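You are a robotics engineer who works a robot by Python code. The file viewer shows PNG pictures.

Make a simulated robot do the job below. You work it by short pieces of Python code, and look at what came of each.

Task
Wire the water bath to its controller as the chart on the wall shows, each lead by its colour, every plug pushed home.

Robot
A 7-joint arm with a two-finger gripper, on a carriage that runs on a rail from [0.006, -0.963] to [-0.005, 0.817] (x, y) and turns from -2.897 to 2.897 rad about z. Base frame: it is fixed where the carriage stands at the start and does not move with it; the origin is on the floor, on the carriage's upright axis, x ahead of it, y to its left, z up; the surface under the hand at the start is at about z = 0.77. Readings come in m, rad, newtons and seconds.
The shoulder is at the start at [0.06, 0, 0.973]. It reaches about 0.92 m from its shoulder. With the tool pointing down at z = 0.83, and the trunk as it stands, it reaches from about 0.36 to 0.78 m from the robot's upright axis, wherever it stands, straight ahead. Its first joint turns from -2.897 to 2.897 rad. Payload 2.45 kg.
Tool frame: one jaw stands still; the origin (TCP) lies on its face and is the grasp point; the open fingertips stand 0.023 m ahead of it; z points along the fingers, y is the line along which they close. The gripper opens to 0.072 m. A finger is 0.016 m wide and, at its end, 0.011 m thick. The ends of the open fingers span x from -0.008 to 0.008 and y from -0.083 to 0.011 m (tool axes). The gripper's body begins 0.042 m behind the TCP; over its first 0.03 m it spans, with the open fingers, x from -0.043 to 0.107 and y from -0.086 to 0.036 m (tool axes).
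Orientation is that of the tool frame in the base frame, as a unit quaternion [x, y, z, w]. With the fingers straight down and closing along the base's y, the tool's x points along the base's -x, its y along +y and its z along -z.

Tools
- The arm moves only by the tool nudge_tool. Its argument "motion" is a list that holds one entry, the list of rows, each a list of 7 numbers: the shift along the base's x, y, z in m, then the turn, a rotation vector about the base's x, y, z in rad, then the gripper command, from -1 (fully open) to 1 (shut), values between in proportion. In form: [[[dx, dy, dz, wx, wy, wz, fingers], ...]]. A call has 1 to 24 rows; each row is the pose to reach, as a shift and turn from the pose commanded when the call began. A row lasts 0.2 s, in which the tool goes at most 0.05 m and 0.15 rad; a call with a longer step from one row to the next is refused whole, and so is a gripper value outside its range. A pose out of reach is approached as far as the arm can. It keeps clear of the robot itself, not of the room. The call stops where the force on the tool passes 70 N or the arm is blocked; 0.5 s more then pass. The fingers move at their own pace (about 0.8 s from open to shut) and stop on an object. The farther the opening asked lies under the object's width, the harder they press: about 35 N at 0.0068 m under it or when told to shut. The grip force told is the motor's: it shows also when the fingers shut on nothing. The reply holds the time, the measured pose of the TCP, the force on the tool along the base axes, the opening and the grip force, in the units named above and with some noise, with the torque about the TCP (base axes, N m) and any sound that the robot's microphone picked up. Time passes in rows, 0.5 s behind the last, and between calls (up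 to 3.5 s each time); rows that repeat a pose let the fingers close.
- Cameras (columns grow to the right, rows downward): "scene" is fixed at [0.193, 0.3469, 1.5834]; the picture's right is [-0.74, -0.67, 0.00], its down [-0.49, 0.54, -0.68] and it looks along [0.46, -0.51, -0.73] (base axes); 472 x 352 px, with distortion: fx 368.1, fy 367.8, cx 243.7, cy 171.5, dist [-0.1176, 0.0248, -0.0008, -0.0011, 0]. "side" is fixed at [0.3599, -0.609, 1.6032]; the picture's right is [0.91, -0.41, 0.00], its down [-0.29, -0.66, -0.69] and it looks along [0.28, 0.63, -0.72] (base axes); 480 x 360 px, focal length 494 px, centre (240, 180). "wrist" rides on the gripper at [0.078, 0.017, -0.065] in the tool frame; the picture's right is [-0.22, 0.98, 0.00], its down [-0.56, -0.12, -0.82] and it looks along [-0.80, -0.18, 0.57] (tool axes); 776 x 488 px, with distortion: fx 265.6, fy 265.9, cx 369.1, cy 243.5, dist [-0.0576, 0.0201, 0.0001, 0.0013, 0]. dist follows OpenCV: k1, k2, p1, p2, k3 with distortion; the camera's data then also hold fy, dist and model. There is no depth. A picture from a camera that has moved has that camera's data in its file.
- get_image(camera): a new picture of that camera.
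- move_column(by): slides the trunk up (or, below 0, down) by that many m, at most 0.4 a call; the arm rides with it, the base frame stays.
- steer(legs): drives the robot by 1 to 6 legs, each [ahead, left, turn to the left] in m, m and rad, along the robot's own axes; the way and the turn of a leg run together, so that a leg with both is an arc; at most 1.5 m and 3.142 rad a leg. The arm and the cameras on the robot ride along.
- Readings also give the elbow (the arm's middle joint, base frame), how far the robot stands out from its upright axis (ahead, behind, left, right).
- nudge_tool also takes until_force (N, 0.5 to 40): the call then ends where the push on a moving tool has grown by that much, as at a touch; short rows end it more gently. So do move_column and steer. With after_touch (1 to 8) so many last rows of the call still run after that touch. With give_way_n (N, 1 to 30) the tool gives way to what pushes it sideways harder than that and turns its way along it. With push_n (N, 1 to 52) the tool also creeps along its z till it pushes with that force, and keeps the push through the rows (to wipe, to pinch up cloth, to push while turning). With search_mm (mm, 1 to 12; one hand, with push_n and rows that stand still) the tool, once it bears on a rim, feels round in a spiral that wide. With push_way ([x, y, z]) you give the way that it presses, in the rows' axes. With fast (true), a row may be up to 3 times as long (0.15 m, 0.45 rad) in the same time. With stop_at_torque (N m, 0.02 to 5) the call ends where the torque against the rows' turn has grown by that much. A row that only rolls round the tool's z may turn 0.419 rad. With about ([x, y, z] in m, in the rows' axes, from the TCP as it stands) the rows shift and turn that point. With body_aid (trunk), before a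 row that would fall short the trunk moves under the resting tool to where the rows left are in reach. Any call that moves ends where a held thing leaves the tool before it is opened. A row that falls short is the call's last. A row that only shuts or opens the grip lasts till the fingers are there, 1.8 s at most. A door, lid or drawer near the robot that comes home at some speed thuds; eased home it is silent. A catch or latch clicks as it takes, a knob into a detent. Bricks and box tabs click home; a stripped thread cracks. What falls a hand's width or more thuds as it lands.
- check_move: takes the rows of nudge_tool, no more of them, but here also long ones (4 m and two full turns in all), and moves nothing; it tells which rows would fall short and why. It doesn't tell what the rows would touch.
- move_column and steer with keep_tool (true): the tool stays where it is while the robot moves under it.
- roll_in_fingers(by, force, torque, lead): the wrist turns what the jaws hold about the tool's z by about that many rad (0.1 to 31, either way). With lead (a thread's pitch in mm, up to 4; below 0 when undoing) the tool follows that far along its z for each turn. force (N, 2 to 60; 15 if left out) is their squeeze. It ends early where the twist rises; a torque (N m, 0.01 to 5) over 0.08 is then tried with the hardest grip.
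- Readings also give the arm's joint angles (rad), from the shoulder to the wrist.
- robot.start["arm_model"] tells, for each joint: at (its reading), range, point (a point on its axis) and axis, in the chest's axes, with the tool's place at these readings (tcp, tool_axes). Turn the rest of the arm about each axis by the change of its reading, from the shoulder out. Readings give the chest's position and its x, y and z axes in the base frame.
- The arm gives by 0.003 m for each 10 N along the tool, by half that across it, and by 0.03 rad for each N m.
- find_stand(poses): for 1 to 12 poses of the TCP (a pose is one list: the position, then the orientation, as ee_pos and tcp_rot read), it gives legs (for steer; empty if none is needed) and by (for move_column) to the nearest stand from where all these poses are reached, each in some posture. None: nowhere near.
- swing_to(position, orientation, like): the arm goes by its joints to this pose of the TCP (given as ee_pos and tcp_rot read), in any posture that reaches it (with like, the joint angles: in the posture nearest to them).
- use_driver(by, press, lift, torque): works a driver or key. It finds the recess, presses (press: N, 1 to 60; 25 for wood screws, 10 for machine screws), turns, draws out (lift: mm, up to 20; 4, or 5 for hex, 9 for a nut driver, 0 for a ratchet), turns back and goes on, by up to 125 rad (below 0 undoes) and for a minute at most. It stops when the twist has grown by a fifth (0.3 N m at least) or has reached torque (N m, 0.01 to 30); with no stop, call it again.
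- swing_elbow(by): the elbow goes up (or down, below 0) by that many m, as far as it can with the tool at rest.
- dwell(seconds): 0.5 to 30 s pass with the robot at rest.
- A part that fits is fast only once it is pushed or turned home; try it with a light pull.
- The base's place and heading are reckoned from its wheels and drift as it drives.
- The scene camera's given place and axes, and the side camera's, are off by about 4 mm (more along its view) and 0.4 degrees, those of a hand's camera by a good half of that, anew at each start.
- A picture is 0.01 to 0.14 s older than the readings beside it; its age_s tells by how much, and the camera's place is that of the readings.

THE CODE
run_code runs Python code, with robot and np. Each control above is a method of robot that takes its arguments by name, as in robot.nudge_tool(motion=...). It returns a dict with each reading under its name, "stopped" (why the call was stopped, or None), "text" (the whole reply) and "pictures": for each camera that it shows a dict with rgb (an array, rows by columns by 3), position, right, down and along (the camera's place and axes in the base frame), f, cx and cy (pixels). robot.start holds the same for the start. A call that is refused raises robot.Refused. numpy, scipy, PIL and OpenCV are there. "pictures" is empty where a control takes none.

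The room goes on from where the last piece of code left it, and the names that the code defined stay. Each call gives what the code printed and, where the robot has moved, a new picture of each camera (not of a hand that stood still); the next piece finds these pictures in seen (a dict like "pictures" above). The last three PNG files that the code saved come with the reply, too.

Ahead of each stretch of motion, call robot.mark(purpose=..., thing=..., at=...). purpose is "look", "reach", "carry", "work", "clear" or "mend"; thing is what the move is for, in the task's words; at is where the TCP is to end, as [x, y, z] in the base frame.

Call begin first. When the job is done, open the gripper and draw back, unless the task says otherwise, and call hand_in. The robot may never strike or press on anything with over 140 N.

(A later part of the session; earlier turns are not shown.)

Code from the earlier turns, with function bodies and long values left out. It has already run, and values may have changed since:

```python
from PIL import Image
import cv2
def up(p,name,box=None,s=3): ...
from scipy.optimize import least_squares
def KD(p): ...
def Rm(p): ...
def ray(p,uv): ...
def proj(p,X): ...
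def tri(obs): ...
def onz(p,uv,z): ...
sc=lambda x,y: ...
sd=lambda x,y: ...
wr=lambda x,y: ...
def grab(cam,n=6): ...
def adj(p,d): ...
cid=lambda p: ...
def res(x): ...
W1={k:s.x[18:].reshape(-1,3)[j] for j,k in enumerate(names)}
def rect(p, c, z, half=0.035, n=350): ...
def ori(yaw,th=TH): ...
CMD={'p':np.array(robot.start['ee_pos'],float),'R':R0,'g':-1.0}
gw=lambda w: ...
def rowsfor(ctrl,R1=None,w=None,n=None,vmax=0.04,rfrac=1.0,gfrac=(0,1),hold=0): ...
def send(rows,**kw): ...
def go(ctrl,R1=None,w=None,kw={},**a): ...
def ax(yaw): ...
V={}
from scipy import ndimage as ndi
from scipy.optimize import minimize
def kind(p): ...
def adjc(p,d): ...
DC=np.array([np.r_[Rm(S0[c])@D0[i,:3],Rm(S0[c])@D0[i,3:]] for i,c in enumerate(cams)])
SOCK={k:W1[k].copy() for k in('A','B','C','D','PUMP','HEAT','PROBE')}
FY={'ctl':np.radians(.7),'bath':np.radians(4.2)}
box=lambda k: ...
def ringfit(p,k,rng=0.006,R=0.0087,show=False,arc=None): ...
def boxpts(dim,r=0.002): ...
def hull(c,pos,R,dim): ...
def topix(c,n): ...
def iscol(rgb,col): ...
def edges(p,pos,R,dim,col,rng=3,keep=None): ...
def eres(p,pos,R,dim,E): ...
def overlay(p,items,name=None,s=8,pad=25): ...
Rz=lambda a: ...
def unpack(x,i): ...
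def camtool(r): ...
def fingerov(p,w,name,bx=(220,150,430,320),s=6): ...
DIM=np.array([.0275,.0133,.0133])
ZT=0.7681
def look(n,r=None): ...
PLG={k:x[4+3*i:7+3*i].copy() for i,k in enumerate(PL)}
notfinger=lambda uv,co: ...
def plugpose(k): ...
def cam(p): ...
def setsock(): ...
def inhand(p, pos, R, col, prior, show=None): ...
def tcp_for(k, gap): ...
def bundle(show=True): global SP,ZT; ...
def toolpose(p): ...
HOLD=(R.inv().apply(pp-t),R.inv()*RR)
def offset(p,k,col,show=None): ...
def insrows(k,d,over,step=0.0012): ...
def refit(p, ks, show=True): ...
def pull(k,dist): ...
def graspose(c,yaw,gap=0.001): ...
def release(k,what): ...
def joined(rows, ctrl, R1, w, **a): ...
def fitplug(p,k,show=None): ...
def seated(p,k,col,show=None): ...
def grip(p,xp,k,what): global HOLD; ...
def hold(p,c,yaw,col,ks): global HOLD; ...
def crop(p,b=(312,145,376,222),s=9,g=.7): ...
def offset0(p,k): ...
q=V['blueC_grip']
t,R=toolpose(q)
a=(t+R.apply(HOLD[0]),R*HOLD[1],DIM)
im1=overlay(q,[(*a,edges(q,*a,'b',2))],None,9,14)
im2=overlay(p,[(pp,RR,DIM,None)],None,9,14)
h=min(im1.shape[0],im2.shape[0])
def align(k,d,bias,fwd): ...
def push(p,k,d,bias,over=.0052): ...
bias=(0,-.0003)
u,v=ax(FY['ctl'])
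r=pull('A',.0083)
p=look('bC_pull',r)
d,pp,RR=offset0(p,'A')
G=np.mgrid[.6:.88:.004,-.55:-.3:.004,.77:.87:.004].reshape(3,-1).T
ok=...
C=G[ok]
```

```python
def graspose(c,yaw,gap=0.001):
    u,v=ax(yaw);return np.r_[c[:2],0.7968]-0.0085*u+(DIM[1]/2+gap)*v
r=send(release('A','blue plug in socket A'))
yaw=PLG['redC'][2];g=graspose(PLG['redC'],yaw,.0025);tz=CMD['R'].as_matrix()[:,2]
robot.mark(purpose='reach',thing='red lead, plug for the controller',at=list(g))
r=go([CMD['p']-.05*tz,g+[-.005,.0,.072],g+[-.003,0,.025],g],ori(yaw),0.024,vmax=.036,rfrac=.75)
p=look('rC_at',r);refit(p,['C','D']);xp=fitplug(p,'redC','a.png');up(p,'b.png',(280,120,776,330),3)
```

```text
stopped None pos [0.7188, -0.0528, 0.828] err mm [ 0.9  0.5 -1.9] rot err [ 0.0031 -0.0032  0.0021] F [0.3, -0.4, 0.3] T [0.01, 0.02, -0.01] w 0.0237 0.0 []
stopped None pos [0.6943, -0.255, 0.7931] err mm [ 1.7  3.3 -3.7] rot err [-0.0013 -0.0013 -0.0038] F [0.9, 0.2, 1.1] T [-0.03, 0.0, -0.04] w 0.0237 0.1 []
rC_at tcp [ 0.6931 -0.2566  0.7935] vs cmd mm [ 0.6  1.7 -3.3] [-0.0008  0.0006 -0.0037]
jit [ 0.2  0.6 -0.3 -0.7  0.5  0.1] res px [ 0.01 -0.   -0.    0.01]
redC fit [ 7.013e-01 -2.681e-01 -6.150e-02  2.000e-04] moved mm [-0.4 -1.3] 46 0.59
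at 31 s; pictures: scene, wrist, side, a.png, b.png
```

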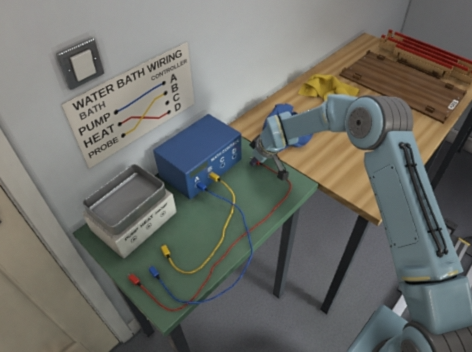

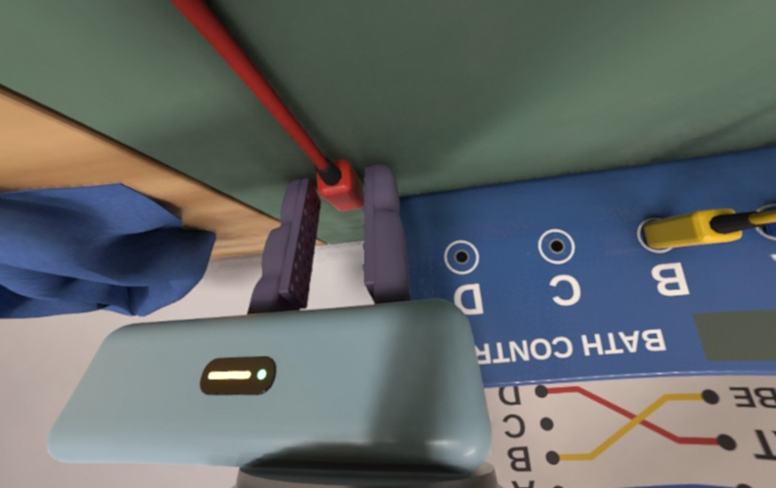

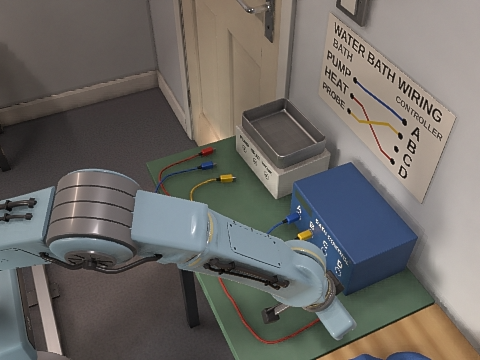

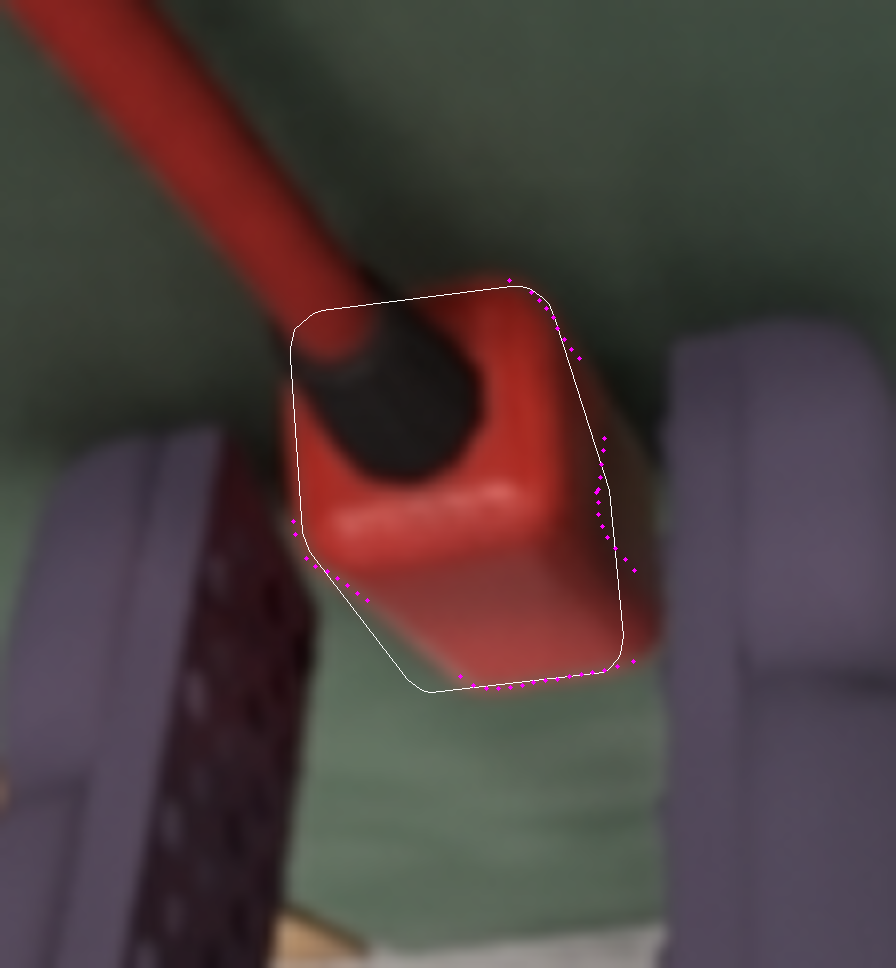

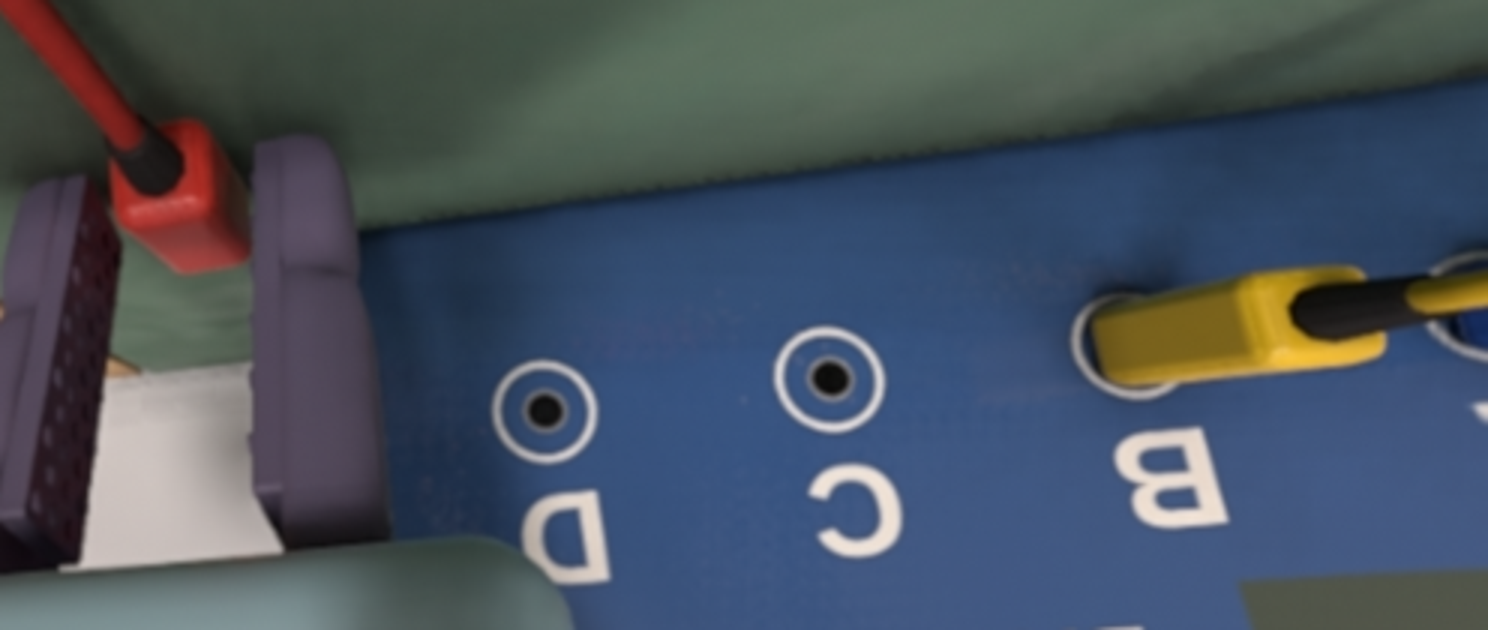

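```python
def iscol(rgb,col):
    r,g,b=rgb[...,0],rgb[...,1],rgb[...,2]
    return {'y':(r>1.8*b)&(g>1.5*b)&(r>g)&(r>60),'b':(b>1.5*r)&(b>1.22*g)&(b>35),'r':(r>1.3*g)&(r>1.3*b)&(r>35)}[col]
def fitplug(p,k,show=None,sy=.02,keep=notfinger):
    x=np.r_[PLG[k],0.];x0=x.copy()
    f=lambda x:(np.r_[x[:2],ZT+DIM[2]/2+x[3]],Rz(x[2]),DIM)
    for it in range(4):
        E=edges(p,*f(x),k[0],rng=5 if it<2 else 2,keep=keep)
        s=least_squares(lambda x:np.r_[eres(p,*f(x),E)/.7,(x-x0)/[.002,.002,sy,.0004]],x,loss='soft_l1',x_scale=[1e-3,1e-3,.02,1e-3]);x=s.x
    print(k,'fit',np.round(x,4).tolist(),'moved mm',((x-x0)[:2]*1e3).round(1),len(E),np.median(abs(eres(p,*f(x),E))).round(2))
    if show:overlay(p,[(*f(x),E)],show,8,35)
    return x
xp=fitplug(p,'redC','a.png');print(toolpose(p)[0]);seated(p,'B','y')
```

```text
redC fit [0.6991, -0.2665, 0.0775, 0.0009] moved mm [-2.6  0.3] 57 0.22
[ 0.69296107 -0.2564      0.7942032 ]
B seated: gap mm 0.2 [-0.26  0.46] [ 2.5 -1.1  2.1] 141
at 31 s; pictures: a.png
```

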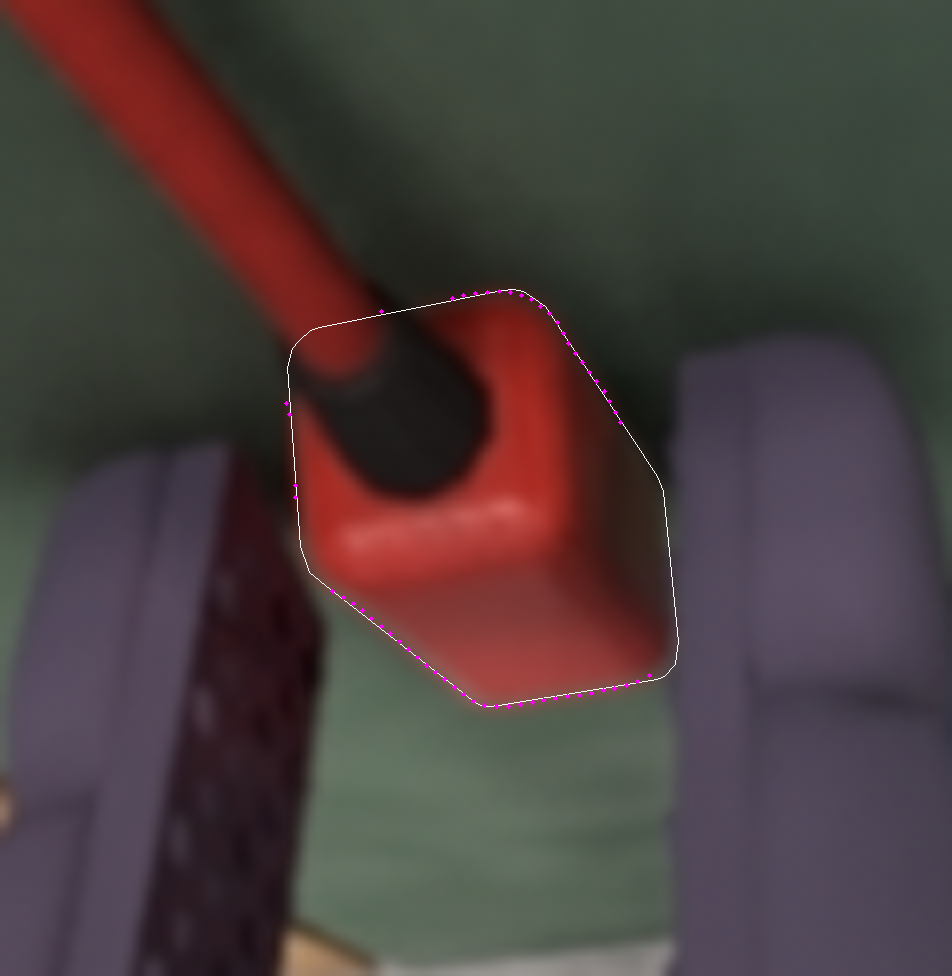

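```python
def sync(p):
    CMD['p']=toolpose(p)[0].copy()
sync(p);xp[0]=.7004;xp[1]=-.2667;xp[2]=.072
p,r,c=grip(p,xp,'redC','red lead, plug for the controller')
hold(p,c,xp[2],'r',['C','D']);sync(p)
if 0.010<r['width']<0.015 and r['gripper_force']>25:
    tp,Rt=tcp_for('D',0.014);tp=tp+[0,.0002,.0012];u,v=ax(FY['ctl'])
    robot.mark(purpose='carry',thing='red lead, plug to controller socket D',at=list(tp))
    r=go([CMD['p']+[-.003,0,.03],tp-.02*u+[0,0,.002],tp],Rt,vmax=0.02)
    p=look('rC_ins',r);refit(p,['C']+[]);up(p,'b.png',(240,90,620,300),3.5)
    d,a=offset(p,'D','r','a.png');offset0(p,'D')
```

```text
gap to fixed jaw 4.2 ahead 6.7 z 0.7942
stopped None pos [0.6937, -0.2576, 0.7948] err mm [0.5 2.6 0.6] rot err [ 0.0017 -0.0012 -0.0017] F [1.0, 1.2, 2.6] T [0.02, -0.02, 0.0] w 0.0125 35.0 []
redC_grip tcp [ 0.6941 -0.2606  0.7953] vs cmd mm [ 0.8 -0.4  1.1] [-0.0022 -0.0001 -0.0061]
jit [-0.1 -1.  -0.9  1.3  1.   0.4] res px [ 0.03  0.02 -0.03 -0.03]
plug shift mm [-0.2  -0.23  0.39] deg [ 0.38 -1.27  0.48] 36 med res 0.2
hold [ 0.0026 -0.0072  0.0201]
stopped None pos [0.7091, -0.2075, 0.8301] err mm [ 0.7 -1.8  2.1] rot err [ 0.0011 -0.0012  0.0017] F [0.0, 0.3, -0.1] T [0.04, 0.01, 0.01] w 0.0125 35.1 []
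rC_ins tcp [ 0.7073 -0.2095  0.8308] vs cmd mm [-1.1 -3.8  2.8] [-0.0028  0.0001  0.0018]
jit [ 0.4 -0.2 -0.2  0.2  0.5  0. ] res px [ 0. -0.]
plug shift mm [0.13 0.04 0.24] deg [ 1.58 -0.14  0.14] 46 med res 0.17
socket minus pin tip (along, left, up) mm [ 6.15  2.68 -4.76] plug yaw/pitch off deg [1.04 1.46] tcp vs cmd [-1.2 -3.3  2.7]
socket minus pin tip (along, left, up) mm [ 6.26  2.77 -4.46] plug yaw/pitch off deg [0.9  1.31] tcp vs cmd [-1.2 -3.3  2.7]
at 34 s; pictures: scene, wrist, side, b.png, a.png
```

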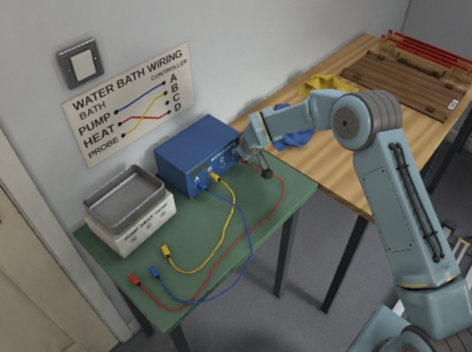

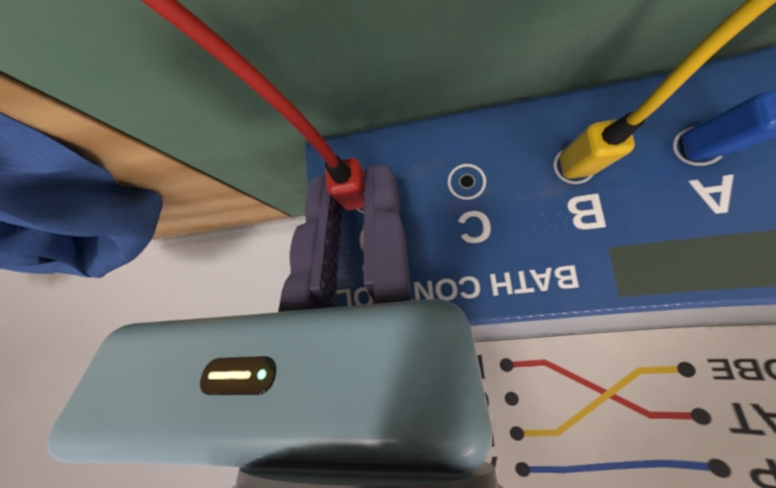

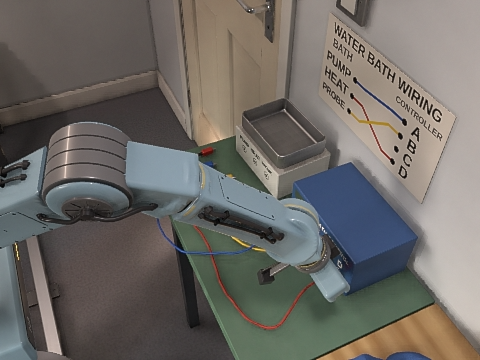

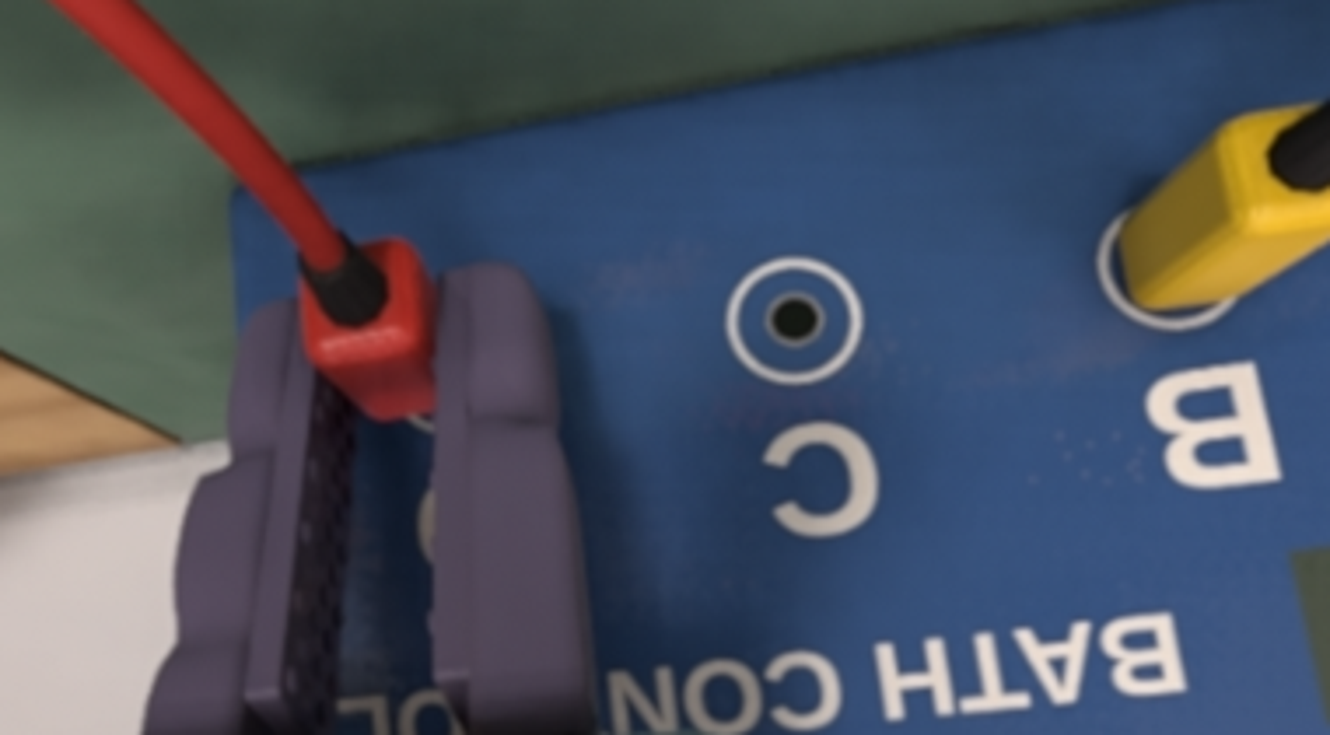

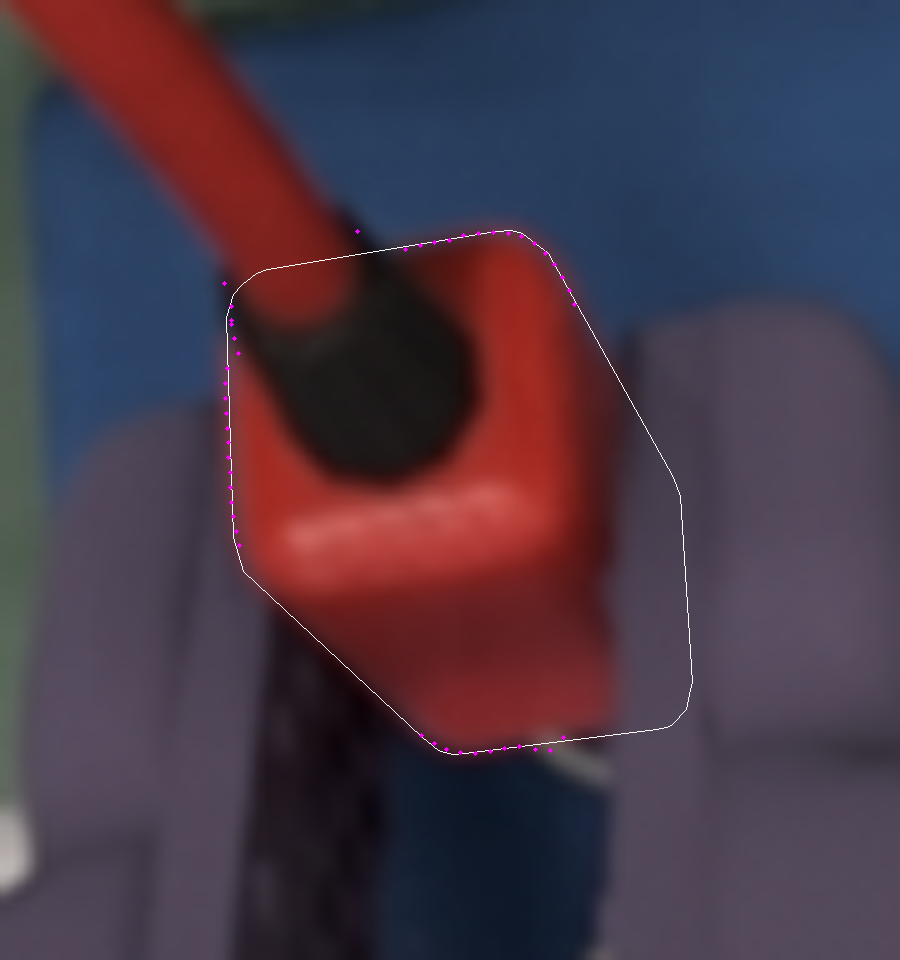

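```python
def arcfit(p,k,arc,rng=.002):
    c=cam(p);u,v=ax(FY[box(k)]);z=np.array([0,0,1.]);X=SOCK[k]
    G=p['rgb'].astype(float).min(2);sg=1 if box(k)=='ctl' else -1
    a=np.radians(np.linspace(*arc,60))
    def val(Xc,r):
        uv=proj(c,Xc+r*(np.outer(np.cos(a),v)+np.outer(np.sin(a),z)));return ndi.map_coordinates(G,[uv[:,1],uv[:,0]],order=3,prefilter=False,mode='nearest')
    def f(x):
        Xc=X+x[0]*1e-3*v+x[1]*1e-3*z;r=.0085
        return -sg*np.mean(val(Xc,r)-.5*(val(Xc,r-.0012)+val(Xc,r+.0012)))
    gs=np.arange(-rng*1e3,rng*1e3+.1,.5);b=min(([i,j] for i in gs for j in gs),key=f)
    o=minimize(f,b,method='Nelder-Mead',options={'initial_simplex':np.array(b)+np.r_[np.zeros((1,2)),np.eye(2)*.3],'xatol':.005})
    print('arc',k,o.x.round(2),round(o.fun,1))
    return proj(c,X+o.x[0]*1e-3*v+o.x[1]*1e-3*z)
def refit(p,ks,arcs={},show=True):
    ob={k:(ringfit(p,k,rng=.004),.1) for k in ks}
    def f(j):
        c=adjc(p,DC[2]+j);return np.r_[np.ravel([(proj(c,SOCK[k])-uv)/s for k,(uv,s) in ob.items()]),j/np.r_[[.0008]*3,[.002]*3]]
    s=least_squares(f,np.zeros(6),x_scale=1e-3);p['jit']=s.x
    if arcs:
        for k,a in arcs.items():ob[k]=(arcfit(p,k,a),.25)
        s=least_squares(f,s.x,x_scale=1e-3);p['jit']=s.x
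    if show:print('jit',(s.x*1e3).round(1),'res',(s.fun[:-6]).round(1))
ARC={'B':(70,195),'A':(80,190)}
refit(p,['C'],ARC);d,a=offset(p,'D','r')
bias=(-.0003,-.0005)
robot.mark(purpose='work',thing='red plug into controller socket D',at=list(toolpose(p)[0]+u*(d[0]+.008)+v*d[1]+[0,0,d[2]]))
r=align('D',d,bias,.003)
p=look('rC_ins2',r);refit(p,['C'],ARC);d,a=offset(p,'D','r')
if np.hypot(d[1]-bias[0],d[2]-bias[1])<.001:
    CMD['p']=toolpose(p)[0]-.001*u
    r=push(p,'D',d,bias)
    p=look('rC_in',r);refit(p,['C'],ARC);d,a=offset(p,'D','r')
up(p,'b.png',(240,120,420,260),7)
```

```text
arc B [0.47 0.13] -82.6
arc A [0.95 0.01] -95.3
jit [ 0.9 -0.4  0.9  0.  -0.4 -0.4] res [ 0.3  0.2 -0.3 -0.8 -0.1  0.3]
plug shift mm [0.13 0.04 0.24] deg [ 1.58 -0.14  0.14] 46 med res 0.17
socket minus pin tip (along, left, up) mm [ 5.05  2.44 -4.39] plug yaw/pitch off deg [1.   1.46] tcp vs cmd [-0.1 -3.   2.4]
stopped None pos [0.7111, -0.2059, 0.8272] err mm [-0.3 -3.   3.1] rot err [ 0.0011 -0.0032  0.0017] F [-1.1, 0.5, 2.3] T [0.06, -0.05, 0.03] w 0.0125 35.9 []
rC_ins2 tcp [ 0.712  -0.2057  0.8278] vs cmd mm [ 0.6 -2.7  3.7] [-0.0021 -0.0025  0.0029]
arc B [-0.13  0.08] -83.9
arc A [-0.33  0.  ] -96.0
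jit [-0.3 -0.7 -0.5  0.7  0.4 -0.3] res [ 0.   0.1 -0.3 -0.5  0.2  0.2]
plug shift mm [ 0.13 -0.01  0.19] deg [ 1.24  0.05 -0.15] 42 med res 0.14
socket minus pin tip (along, left, up) mm [ 1.87 -0.46 -1.02] plug yaw/pitch off deg [0.81 1.38] tcp vs cmd [-0.  -2.8  2.9]
stopped None pos [0.7219, -0.2045, 0.8278] err mm [-4.4  1.2  1.3] rot err [ 0.002   0.009  -0.0022] F [-19.7, 4.3, 5.6] T [0.03, 0.11, 0.0] w 0.0125 35.1 ['heard: snap']
rC_in tcp [ 0.7212 -0.2057  0.8276] vs cmd mm [-5.2  0.   1.1] [-0.0016  0.0079 -0.0025]
arc B [-0.06  0.08] -93.0
arc A [-0.19  0.  ] -108.7
jit [ 0.1 -0.2 -0.3  0.2  0.5 -0.2] res [ 0.1  0.1 -0.4 -0.5  0.2  0.2]
plug shift mm [0.06 0.   0.24] deg [ 0.77  0.04 -0.4 ] 42 med res 0.27
socket minus pin tip (along, left, up) mm [-7.36 -0.32 -1.22] plug yaw/pitch off deg [0.26 0.83] tcp vs cmd [-5.5  0.2  1. ]
at 37 s; pictures: scene, wrist, side, b.png
```

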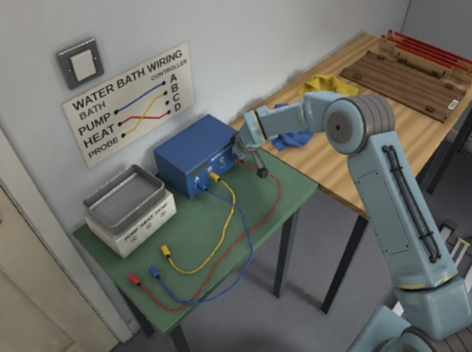

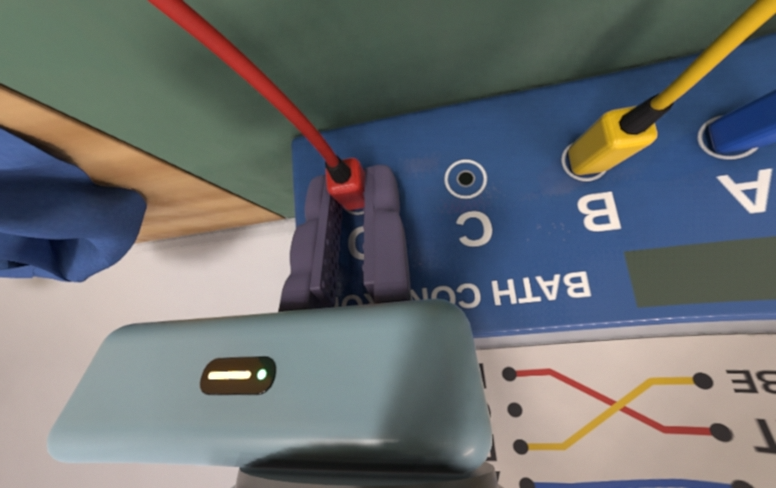

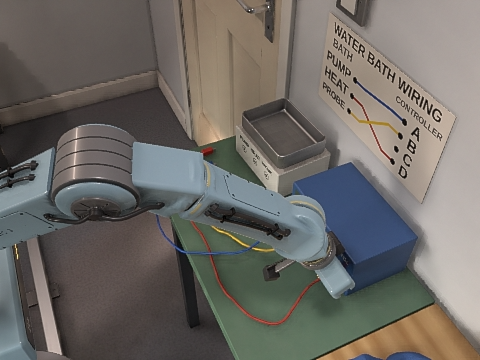

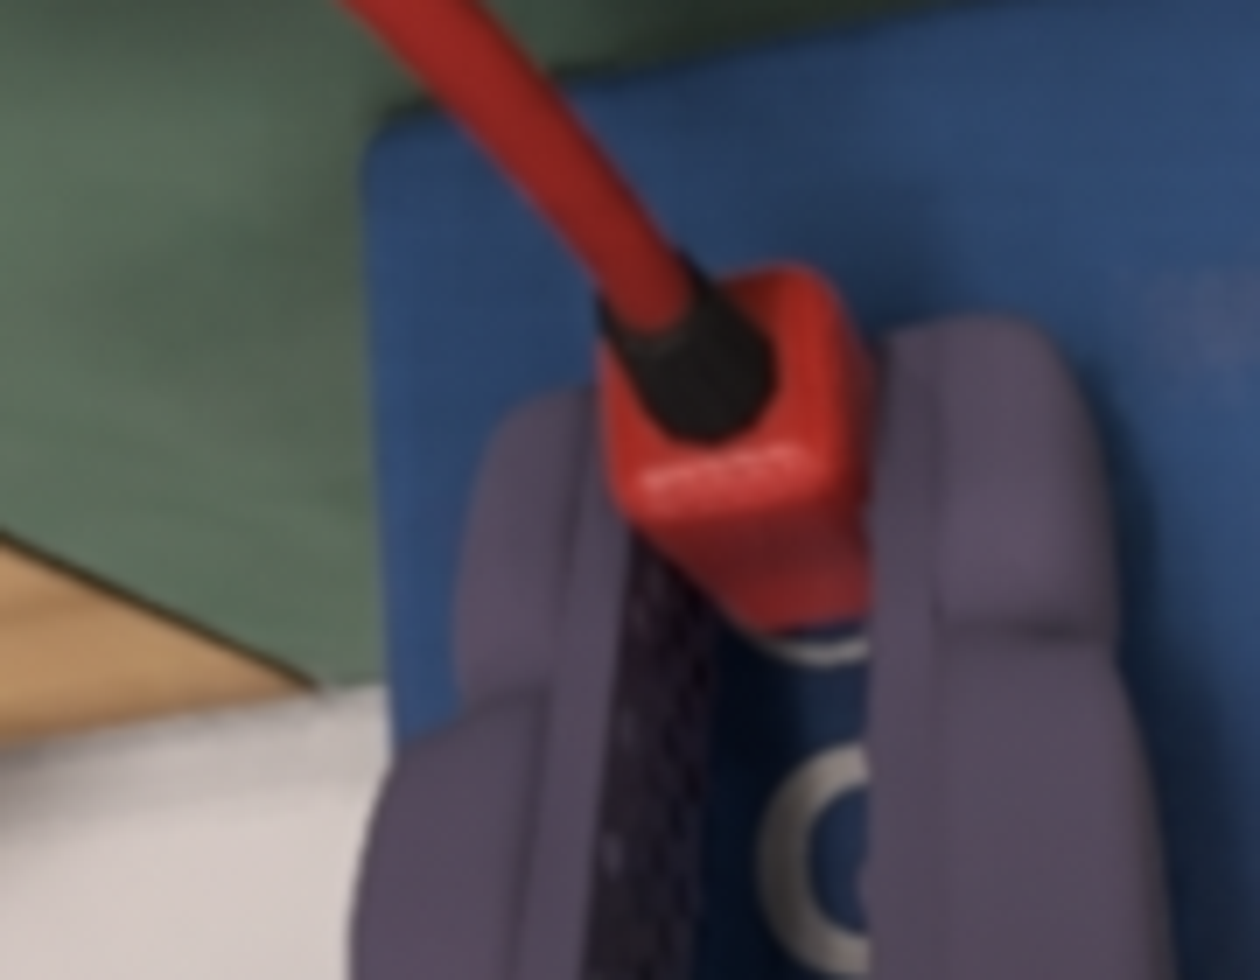

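```python
robot.mark(purpose='work',thing='red plug in socket D, light pull to check',at=list(np.array(r['ee_pos'])))
r=pull('D',.0088)
p=look('rC_pull',r);refit(p,['C'],ARC);d,a=offset(p,'D','r')
V['sc1']=grab('scene')
def fitfar(k,views,x0):
    x=np.array(x0,float);f=lambda x:(np.r_[x[:2],ZT+DIM[2]/2],Rz(x[2]),DIM)
    for it in range(3):
        E={n:edges(V[n],*f(x),k[0],rng=3 if it==0 else 2) for n in views}
        x=least_squares(lambda x:np.r_[np.concatenate([eres(V[n],*f(x),e)/.5 for n,e in E.items()]),(x[2]-x0[2])/.05],x,loss='soft_l1',x_scale=[1e-3,1e-3,.02]).x
    print(k,views,x.round(4),[len(e) for e in E.values()]);return x
for k,y in(('yelB',.035),('blueB',-.035),('redB',.05)):
    x0=np.r_[W1[k][:2],y]
    PLG[k]=fitfar(k,['sc0','sd0'],x0);fitfar(k,['sc0'],x0);fitfar(k,['sc1'],x0)
up(V['sc1'],'a.png',(100,150,310,330),6)
```

```text
stopped None pos [0.7216, -0.2046, 0.8275] err mm [4.1 1.2 1. ] rot err [-0.0017 -0.0076  0.0051] F [5.1, 0.7, 1.0] T [0.0, -0.1, 0.02] w 0.0125 35.0 ['mean force: [5.17, 0.85, 1.43]']
rC_pull tcp [ 0.7218 -0.2061  0.8282] vs cmd mm [ 4.3 -0.3  1.7] [-0.003  -0.0053  0.0002]
arc B [-0.26  0.13] -91.8
arc A [-0.68  0.16] -107.4
jit [ 0.  -1.2 -1.1  1.1  1.5 -1.4] res [ 0.1  0.1 -0.5 -0.3  0.3 -0.1]
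plug shift mm [ 0.12 -0.08  0.13] deg [ 1.22  0.12 -0.65] 42 med res 0.24
socket minus pin tip (along, left, up) mm [-7.39 -0.19 -1.08] plug yaw/pitch off deg [0.23 1.44] tcp vs cmd [3.1 0.3 0.6]
yelB ['sc0', 'sd0'] [0.6593 0.1239 0.0326] [21, 23]
yelB ['sc0'] [0.6609 0.1232 0.0319] [22]
yelB ['sc1'] [ 0.6605  0.1263 -0.2379] [21]
blueB ['sc0', 'sd0'] [ 0.6354  0.1826 -0.0552] [24, 24]
blueB ['sc0'] [ 0.638   0.1822 -0.0635] [24]
blueB ['sc1'] [ 0.6388  0.1831 -0.1106] [23]
redB ['sc0', 'sd0'] [0.6542 0.2301 0.0567] [23, 23]
redB ['sc0'] [0.6548 0.2301 0.062 ] [23]
redB ['sc1'] [0.6548 0.2302 0.0527] [23]
at 38 s; pictures: scene, wrist, side, a.png
```

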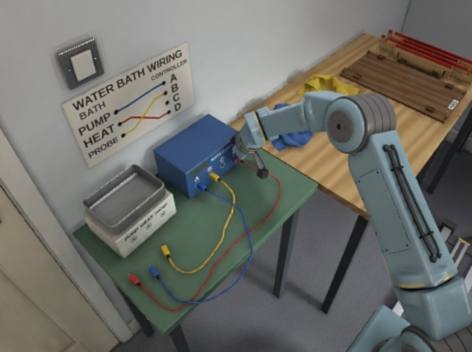

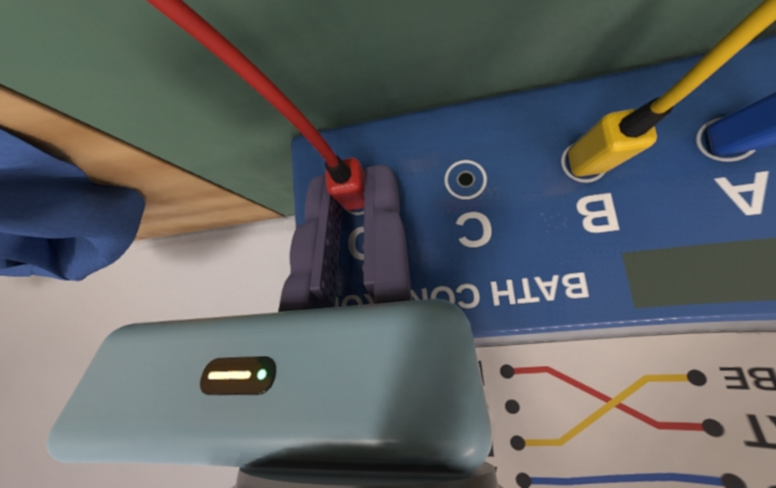

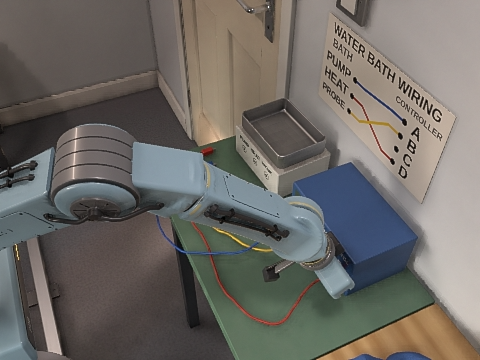

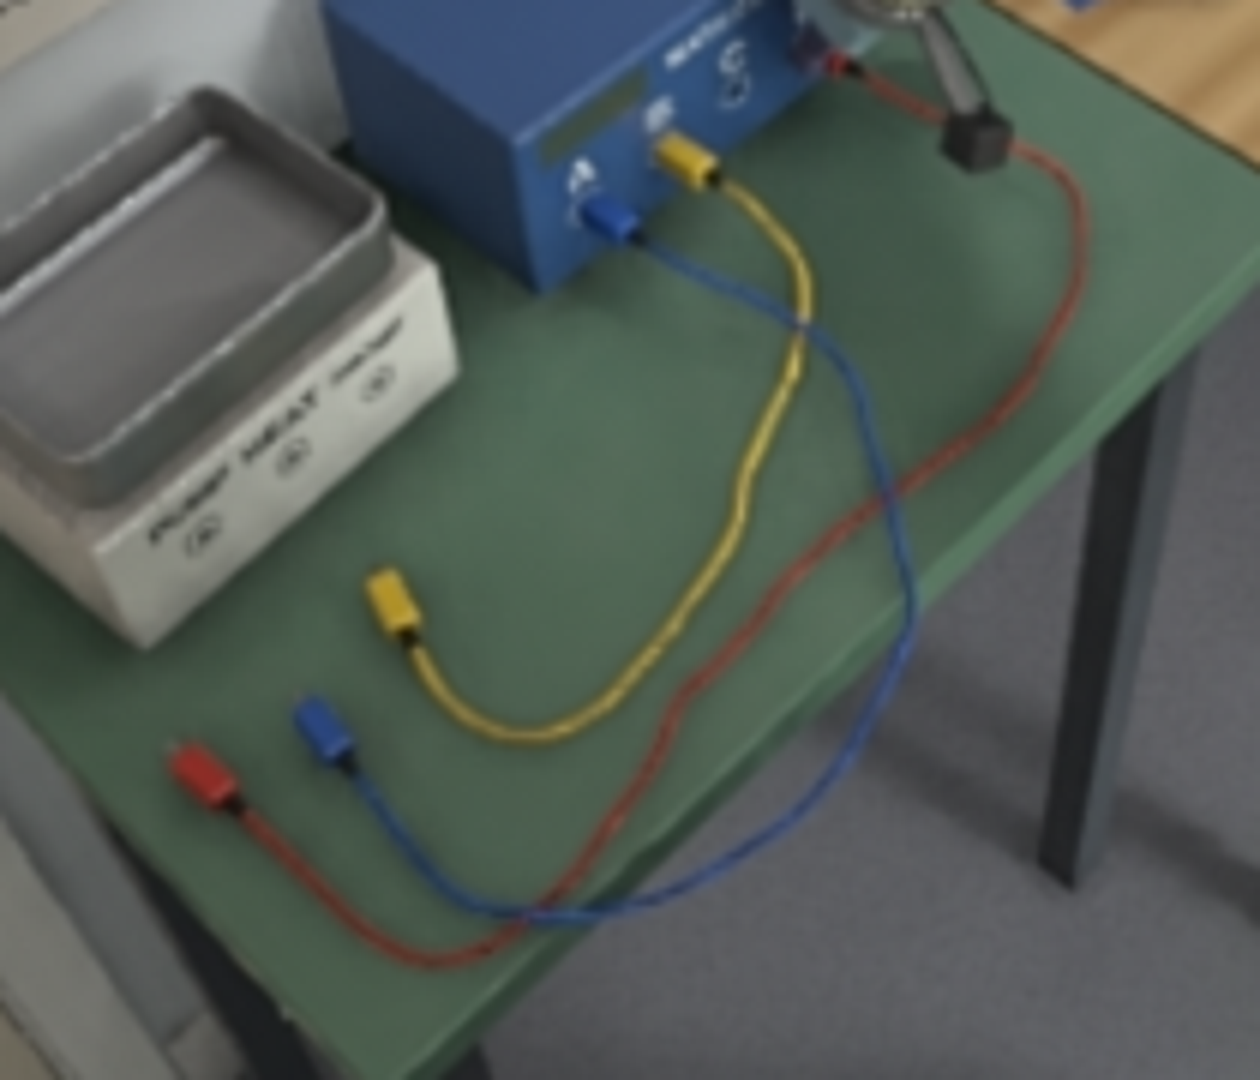

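```python
r=send(release('D','red plug in socket D'))
CMD['p']=np.array(r['ee_pos'])*.5+CMD['p']*.5
PLG['yelB']=np.array([.6592,.1268,-.23]);PLG['blueB']=np.array([.6362,.1833,-.10])
yaw=PLG['yelB'][2];g=graspose(PLG['yelB'],yaw,.0025);tz=CMD['R'].as_matrix()[:,2]
pre=g+[-.006,0.001,.036]
robot.mark(purpose='reach',thing='yellow lead, plug for the bath',at=list(g))
r=go([CMD['p']-.055*tz,pre+[0,-.02,.05],pre],ori(yaw),0.024,vmax=.043,rfrac=.85)
p=look('yB_pre',r);up(p,'b.png',(180,20,776,300),2.5)
```

```text
stopped None pos [0.7199, -0.202, 0.8254] err mm [ 0.9  1.8 -1.1] rot err [ 0.0045 -0.0012  0.0046] F [0.0, -1.1, 0.7] T [-0.01, 0.0, -0.02] w 0.0235 0.0 []
stopped None pos [0.6483, 0.1362, 0.8319] err mm [ 1.3 -2.4 -0.9] rot err [ 0.0005 -0.0022  0.0035] F [-0.2, -0.8, 0.0] T [0.01, 0.0, 0.0] w 0.0235 0.0 []
yB_pre tcp [0.6476 0.1368 0.8319] vs cmd mm [ 0.6 -1.8 -0.9] [-0.0018  0.001   0.002 ]
at 42 s; pictures: scene, wrist, side, b.png
```

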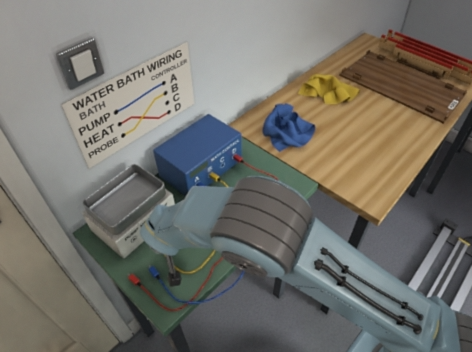

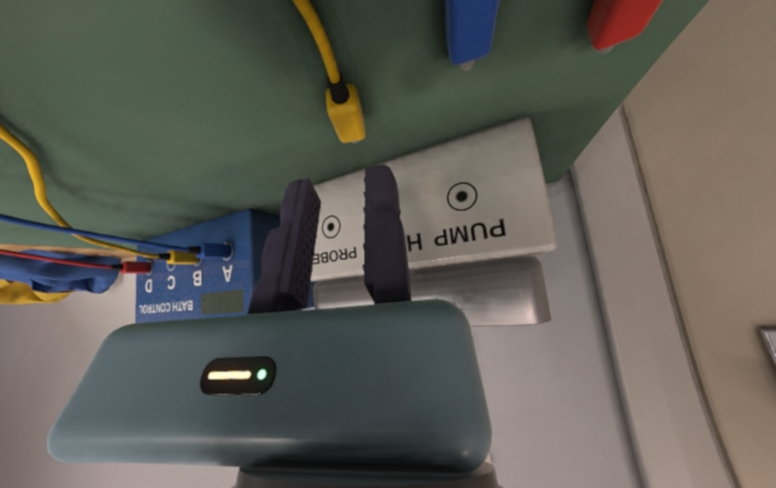

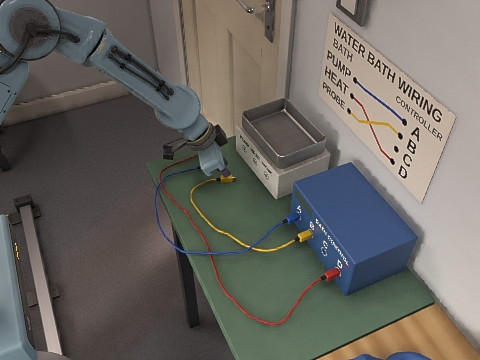

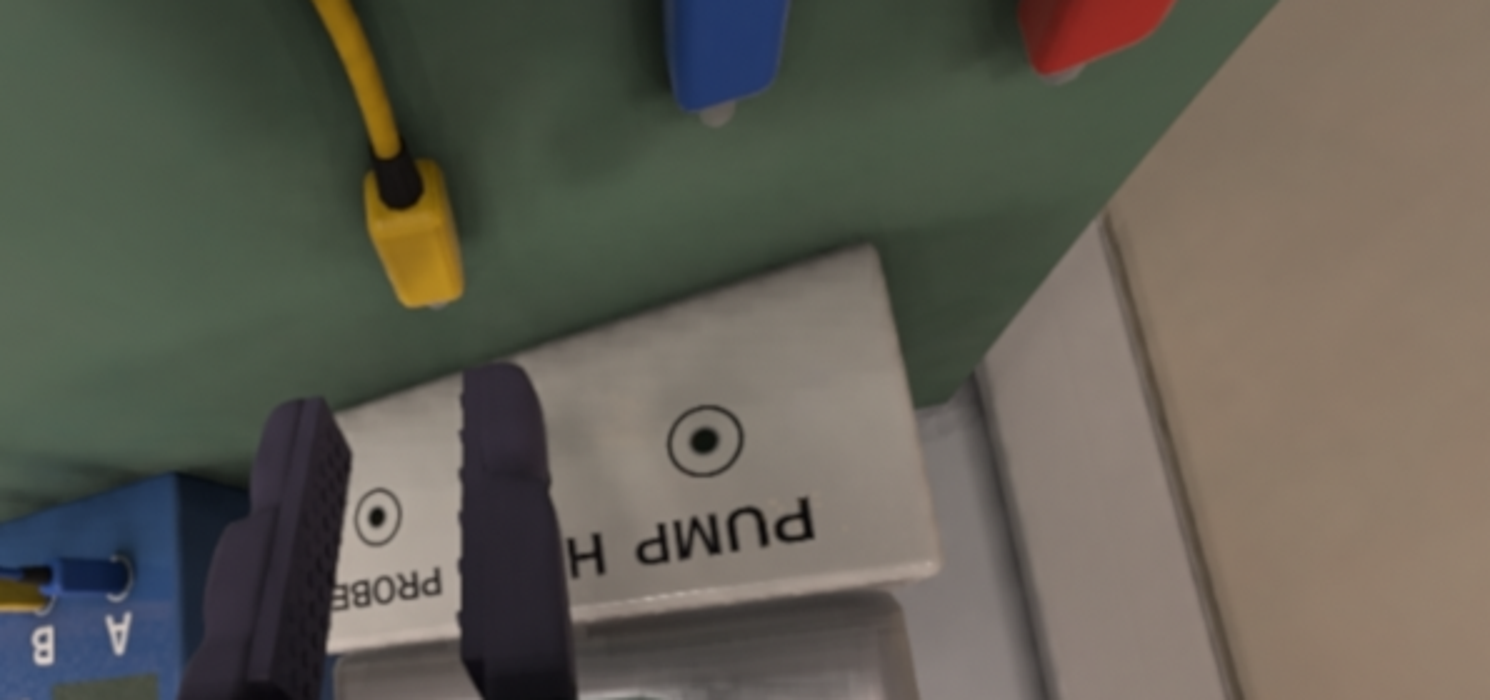

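```python
for k in('PUMP','PROBE'):ringfit(p,k,show=True)
refit(p,['PUMP','PROBE'])
ka=lambda uv,co:True
xs={k:fitplug(p,k,'a.png' if k=='yelB' else None,sy=.05,keep=ka) for k in('yelB','blueB','redB')}
overlay(p,[(np.r_[x[:2],ZT+DIM[2]/2+x[3]],Rz(x[2]),DIM,None) for x in xs.values()],'b.png',4,12);
print(toolpose(p)[0])
```

```text
PUMP [-0.52 -0.87  8.62] -62.2
PROBE [-1.2  -0.57  8.54] -55.5
jit [0.7 0.5 0.7 0.5 0.6 2.5] res [-0.   0.4  0.1 -0.5]
yelB fit [0.6592, 0.1275, -0.2895, 0.0012] moved mm [-0.   0.7] 99 0.22
blueB fit [0.6328, 0.1844, -0.1234, 0.0021] moved mm [-3.4  1.1] 111 0.15
redB fit [0.6528, 0.23, 0.0278, 0.0011] moved mm [-1.4 -0.2] 85 0.19
[0.64860282 0.13719924 0.83236781]
at 42 s; pictures: a.png, b.png
```

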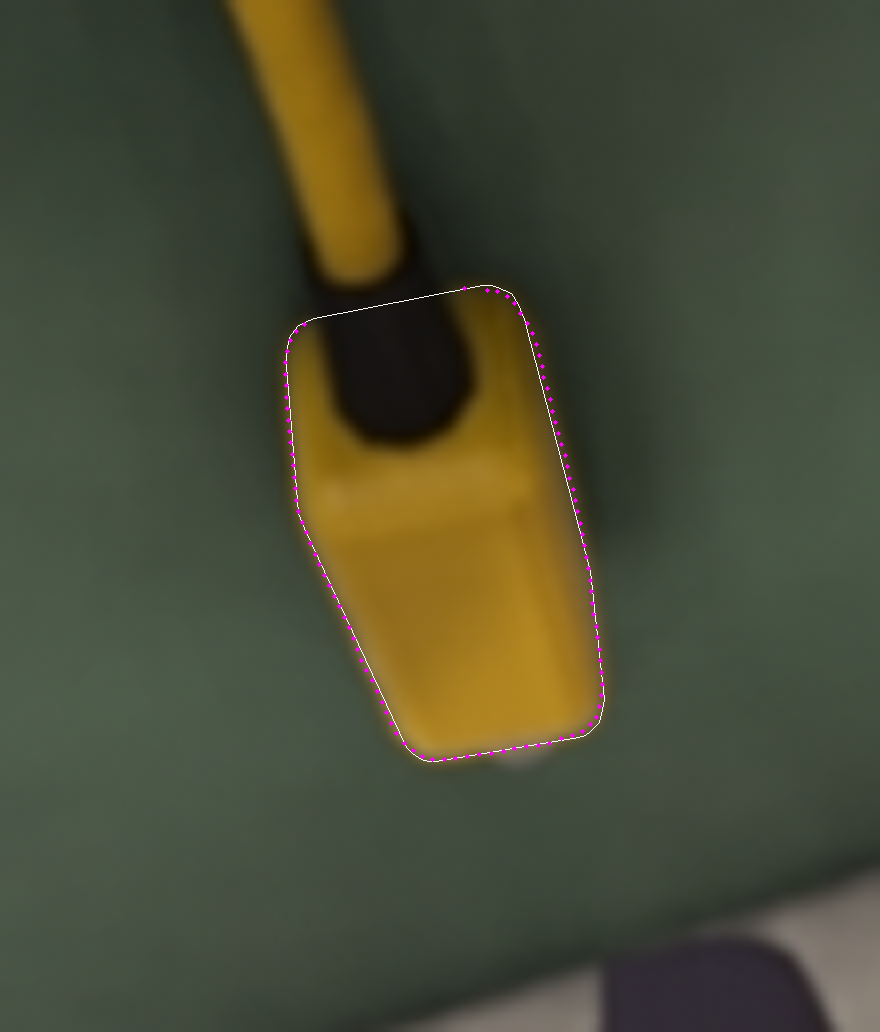

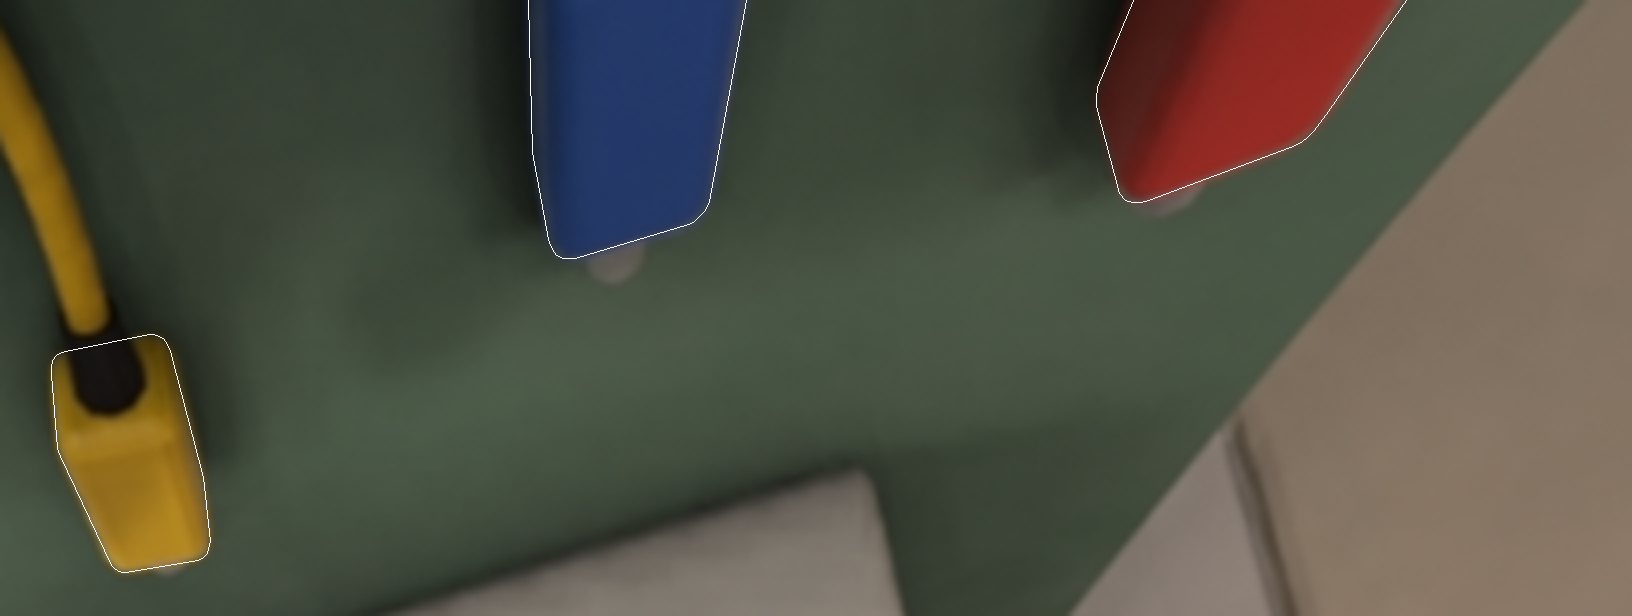

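```python
for k,x in xs.items():PLG[k]=x[:3].copy()
ZT=0.7690
def graspose(c,yaw,gap=0.001):
    u,v=ax(yaw);return np.r_[c[:2],0.7955]-0.0072*u+(DIM[1]/2+gap)*v
sync(p);yaw=PLG['yelB'][2];g=graspose(PLG['yelB'],yaw,.0022)
robot.mark(purpose='reach',thing='yellow lead, plug for the bath',at=list(g))
r=go([g],ori(yaw),0.024,n=5,rfrac=.6)
p=look('yB_at',r);refit(p,['PUMP','PROBE']);xp=fitplug(p,'yelB','a.png')
```

```text
stopped None pos [0.6547, 0.1406, 0.7939] err mm [-0.1  2.6 -1.6] rot err [ 0.0019 -0.0023  0.0051] F [-0.3, 0.5, 0.1] T [0.0, -0.01, -0.01] w 0.0235 0.0 []
yB_at tcp [0.6533 0.1402 0.7944] vs cmd mm [-1.5  2.2 -1.1] [ 0.002  -0.0019  0.0007]
jit [ 1.1  0.5  1.8 -0.2  2.  -0.1] res [-0.3  0.1  0.5 -0.1]
yelB fit [0.6613, 0.1261, -0.2841, -0.0008] moved mm [ 2.1 -1.4] 39 0.19
at 43 s; pictures: scene, wrist, side, a.png
```

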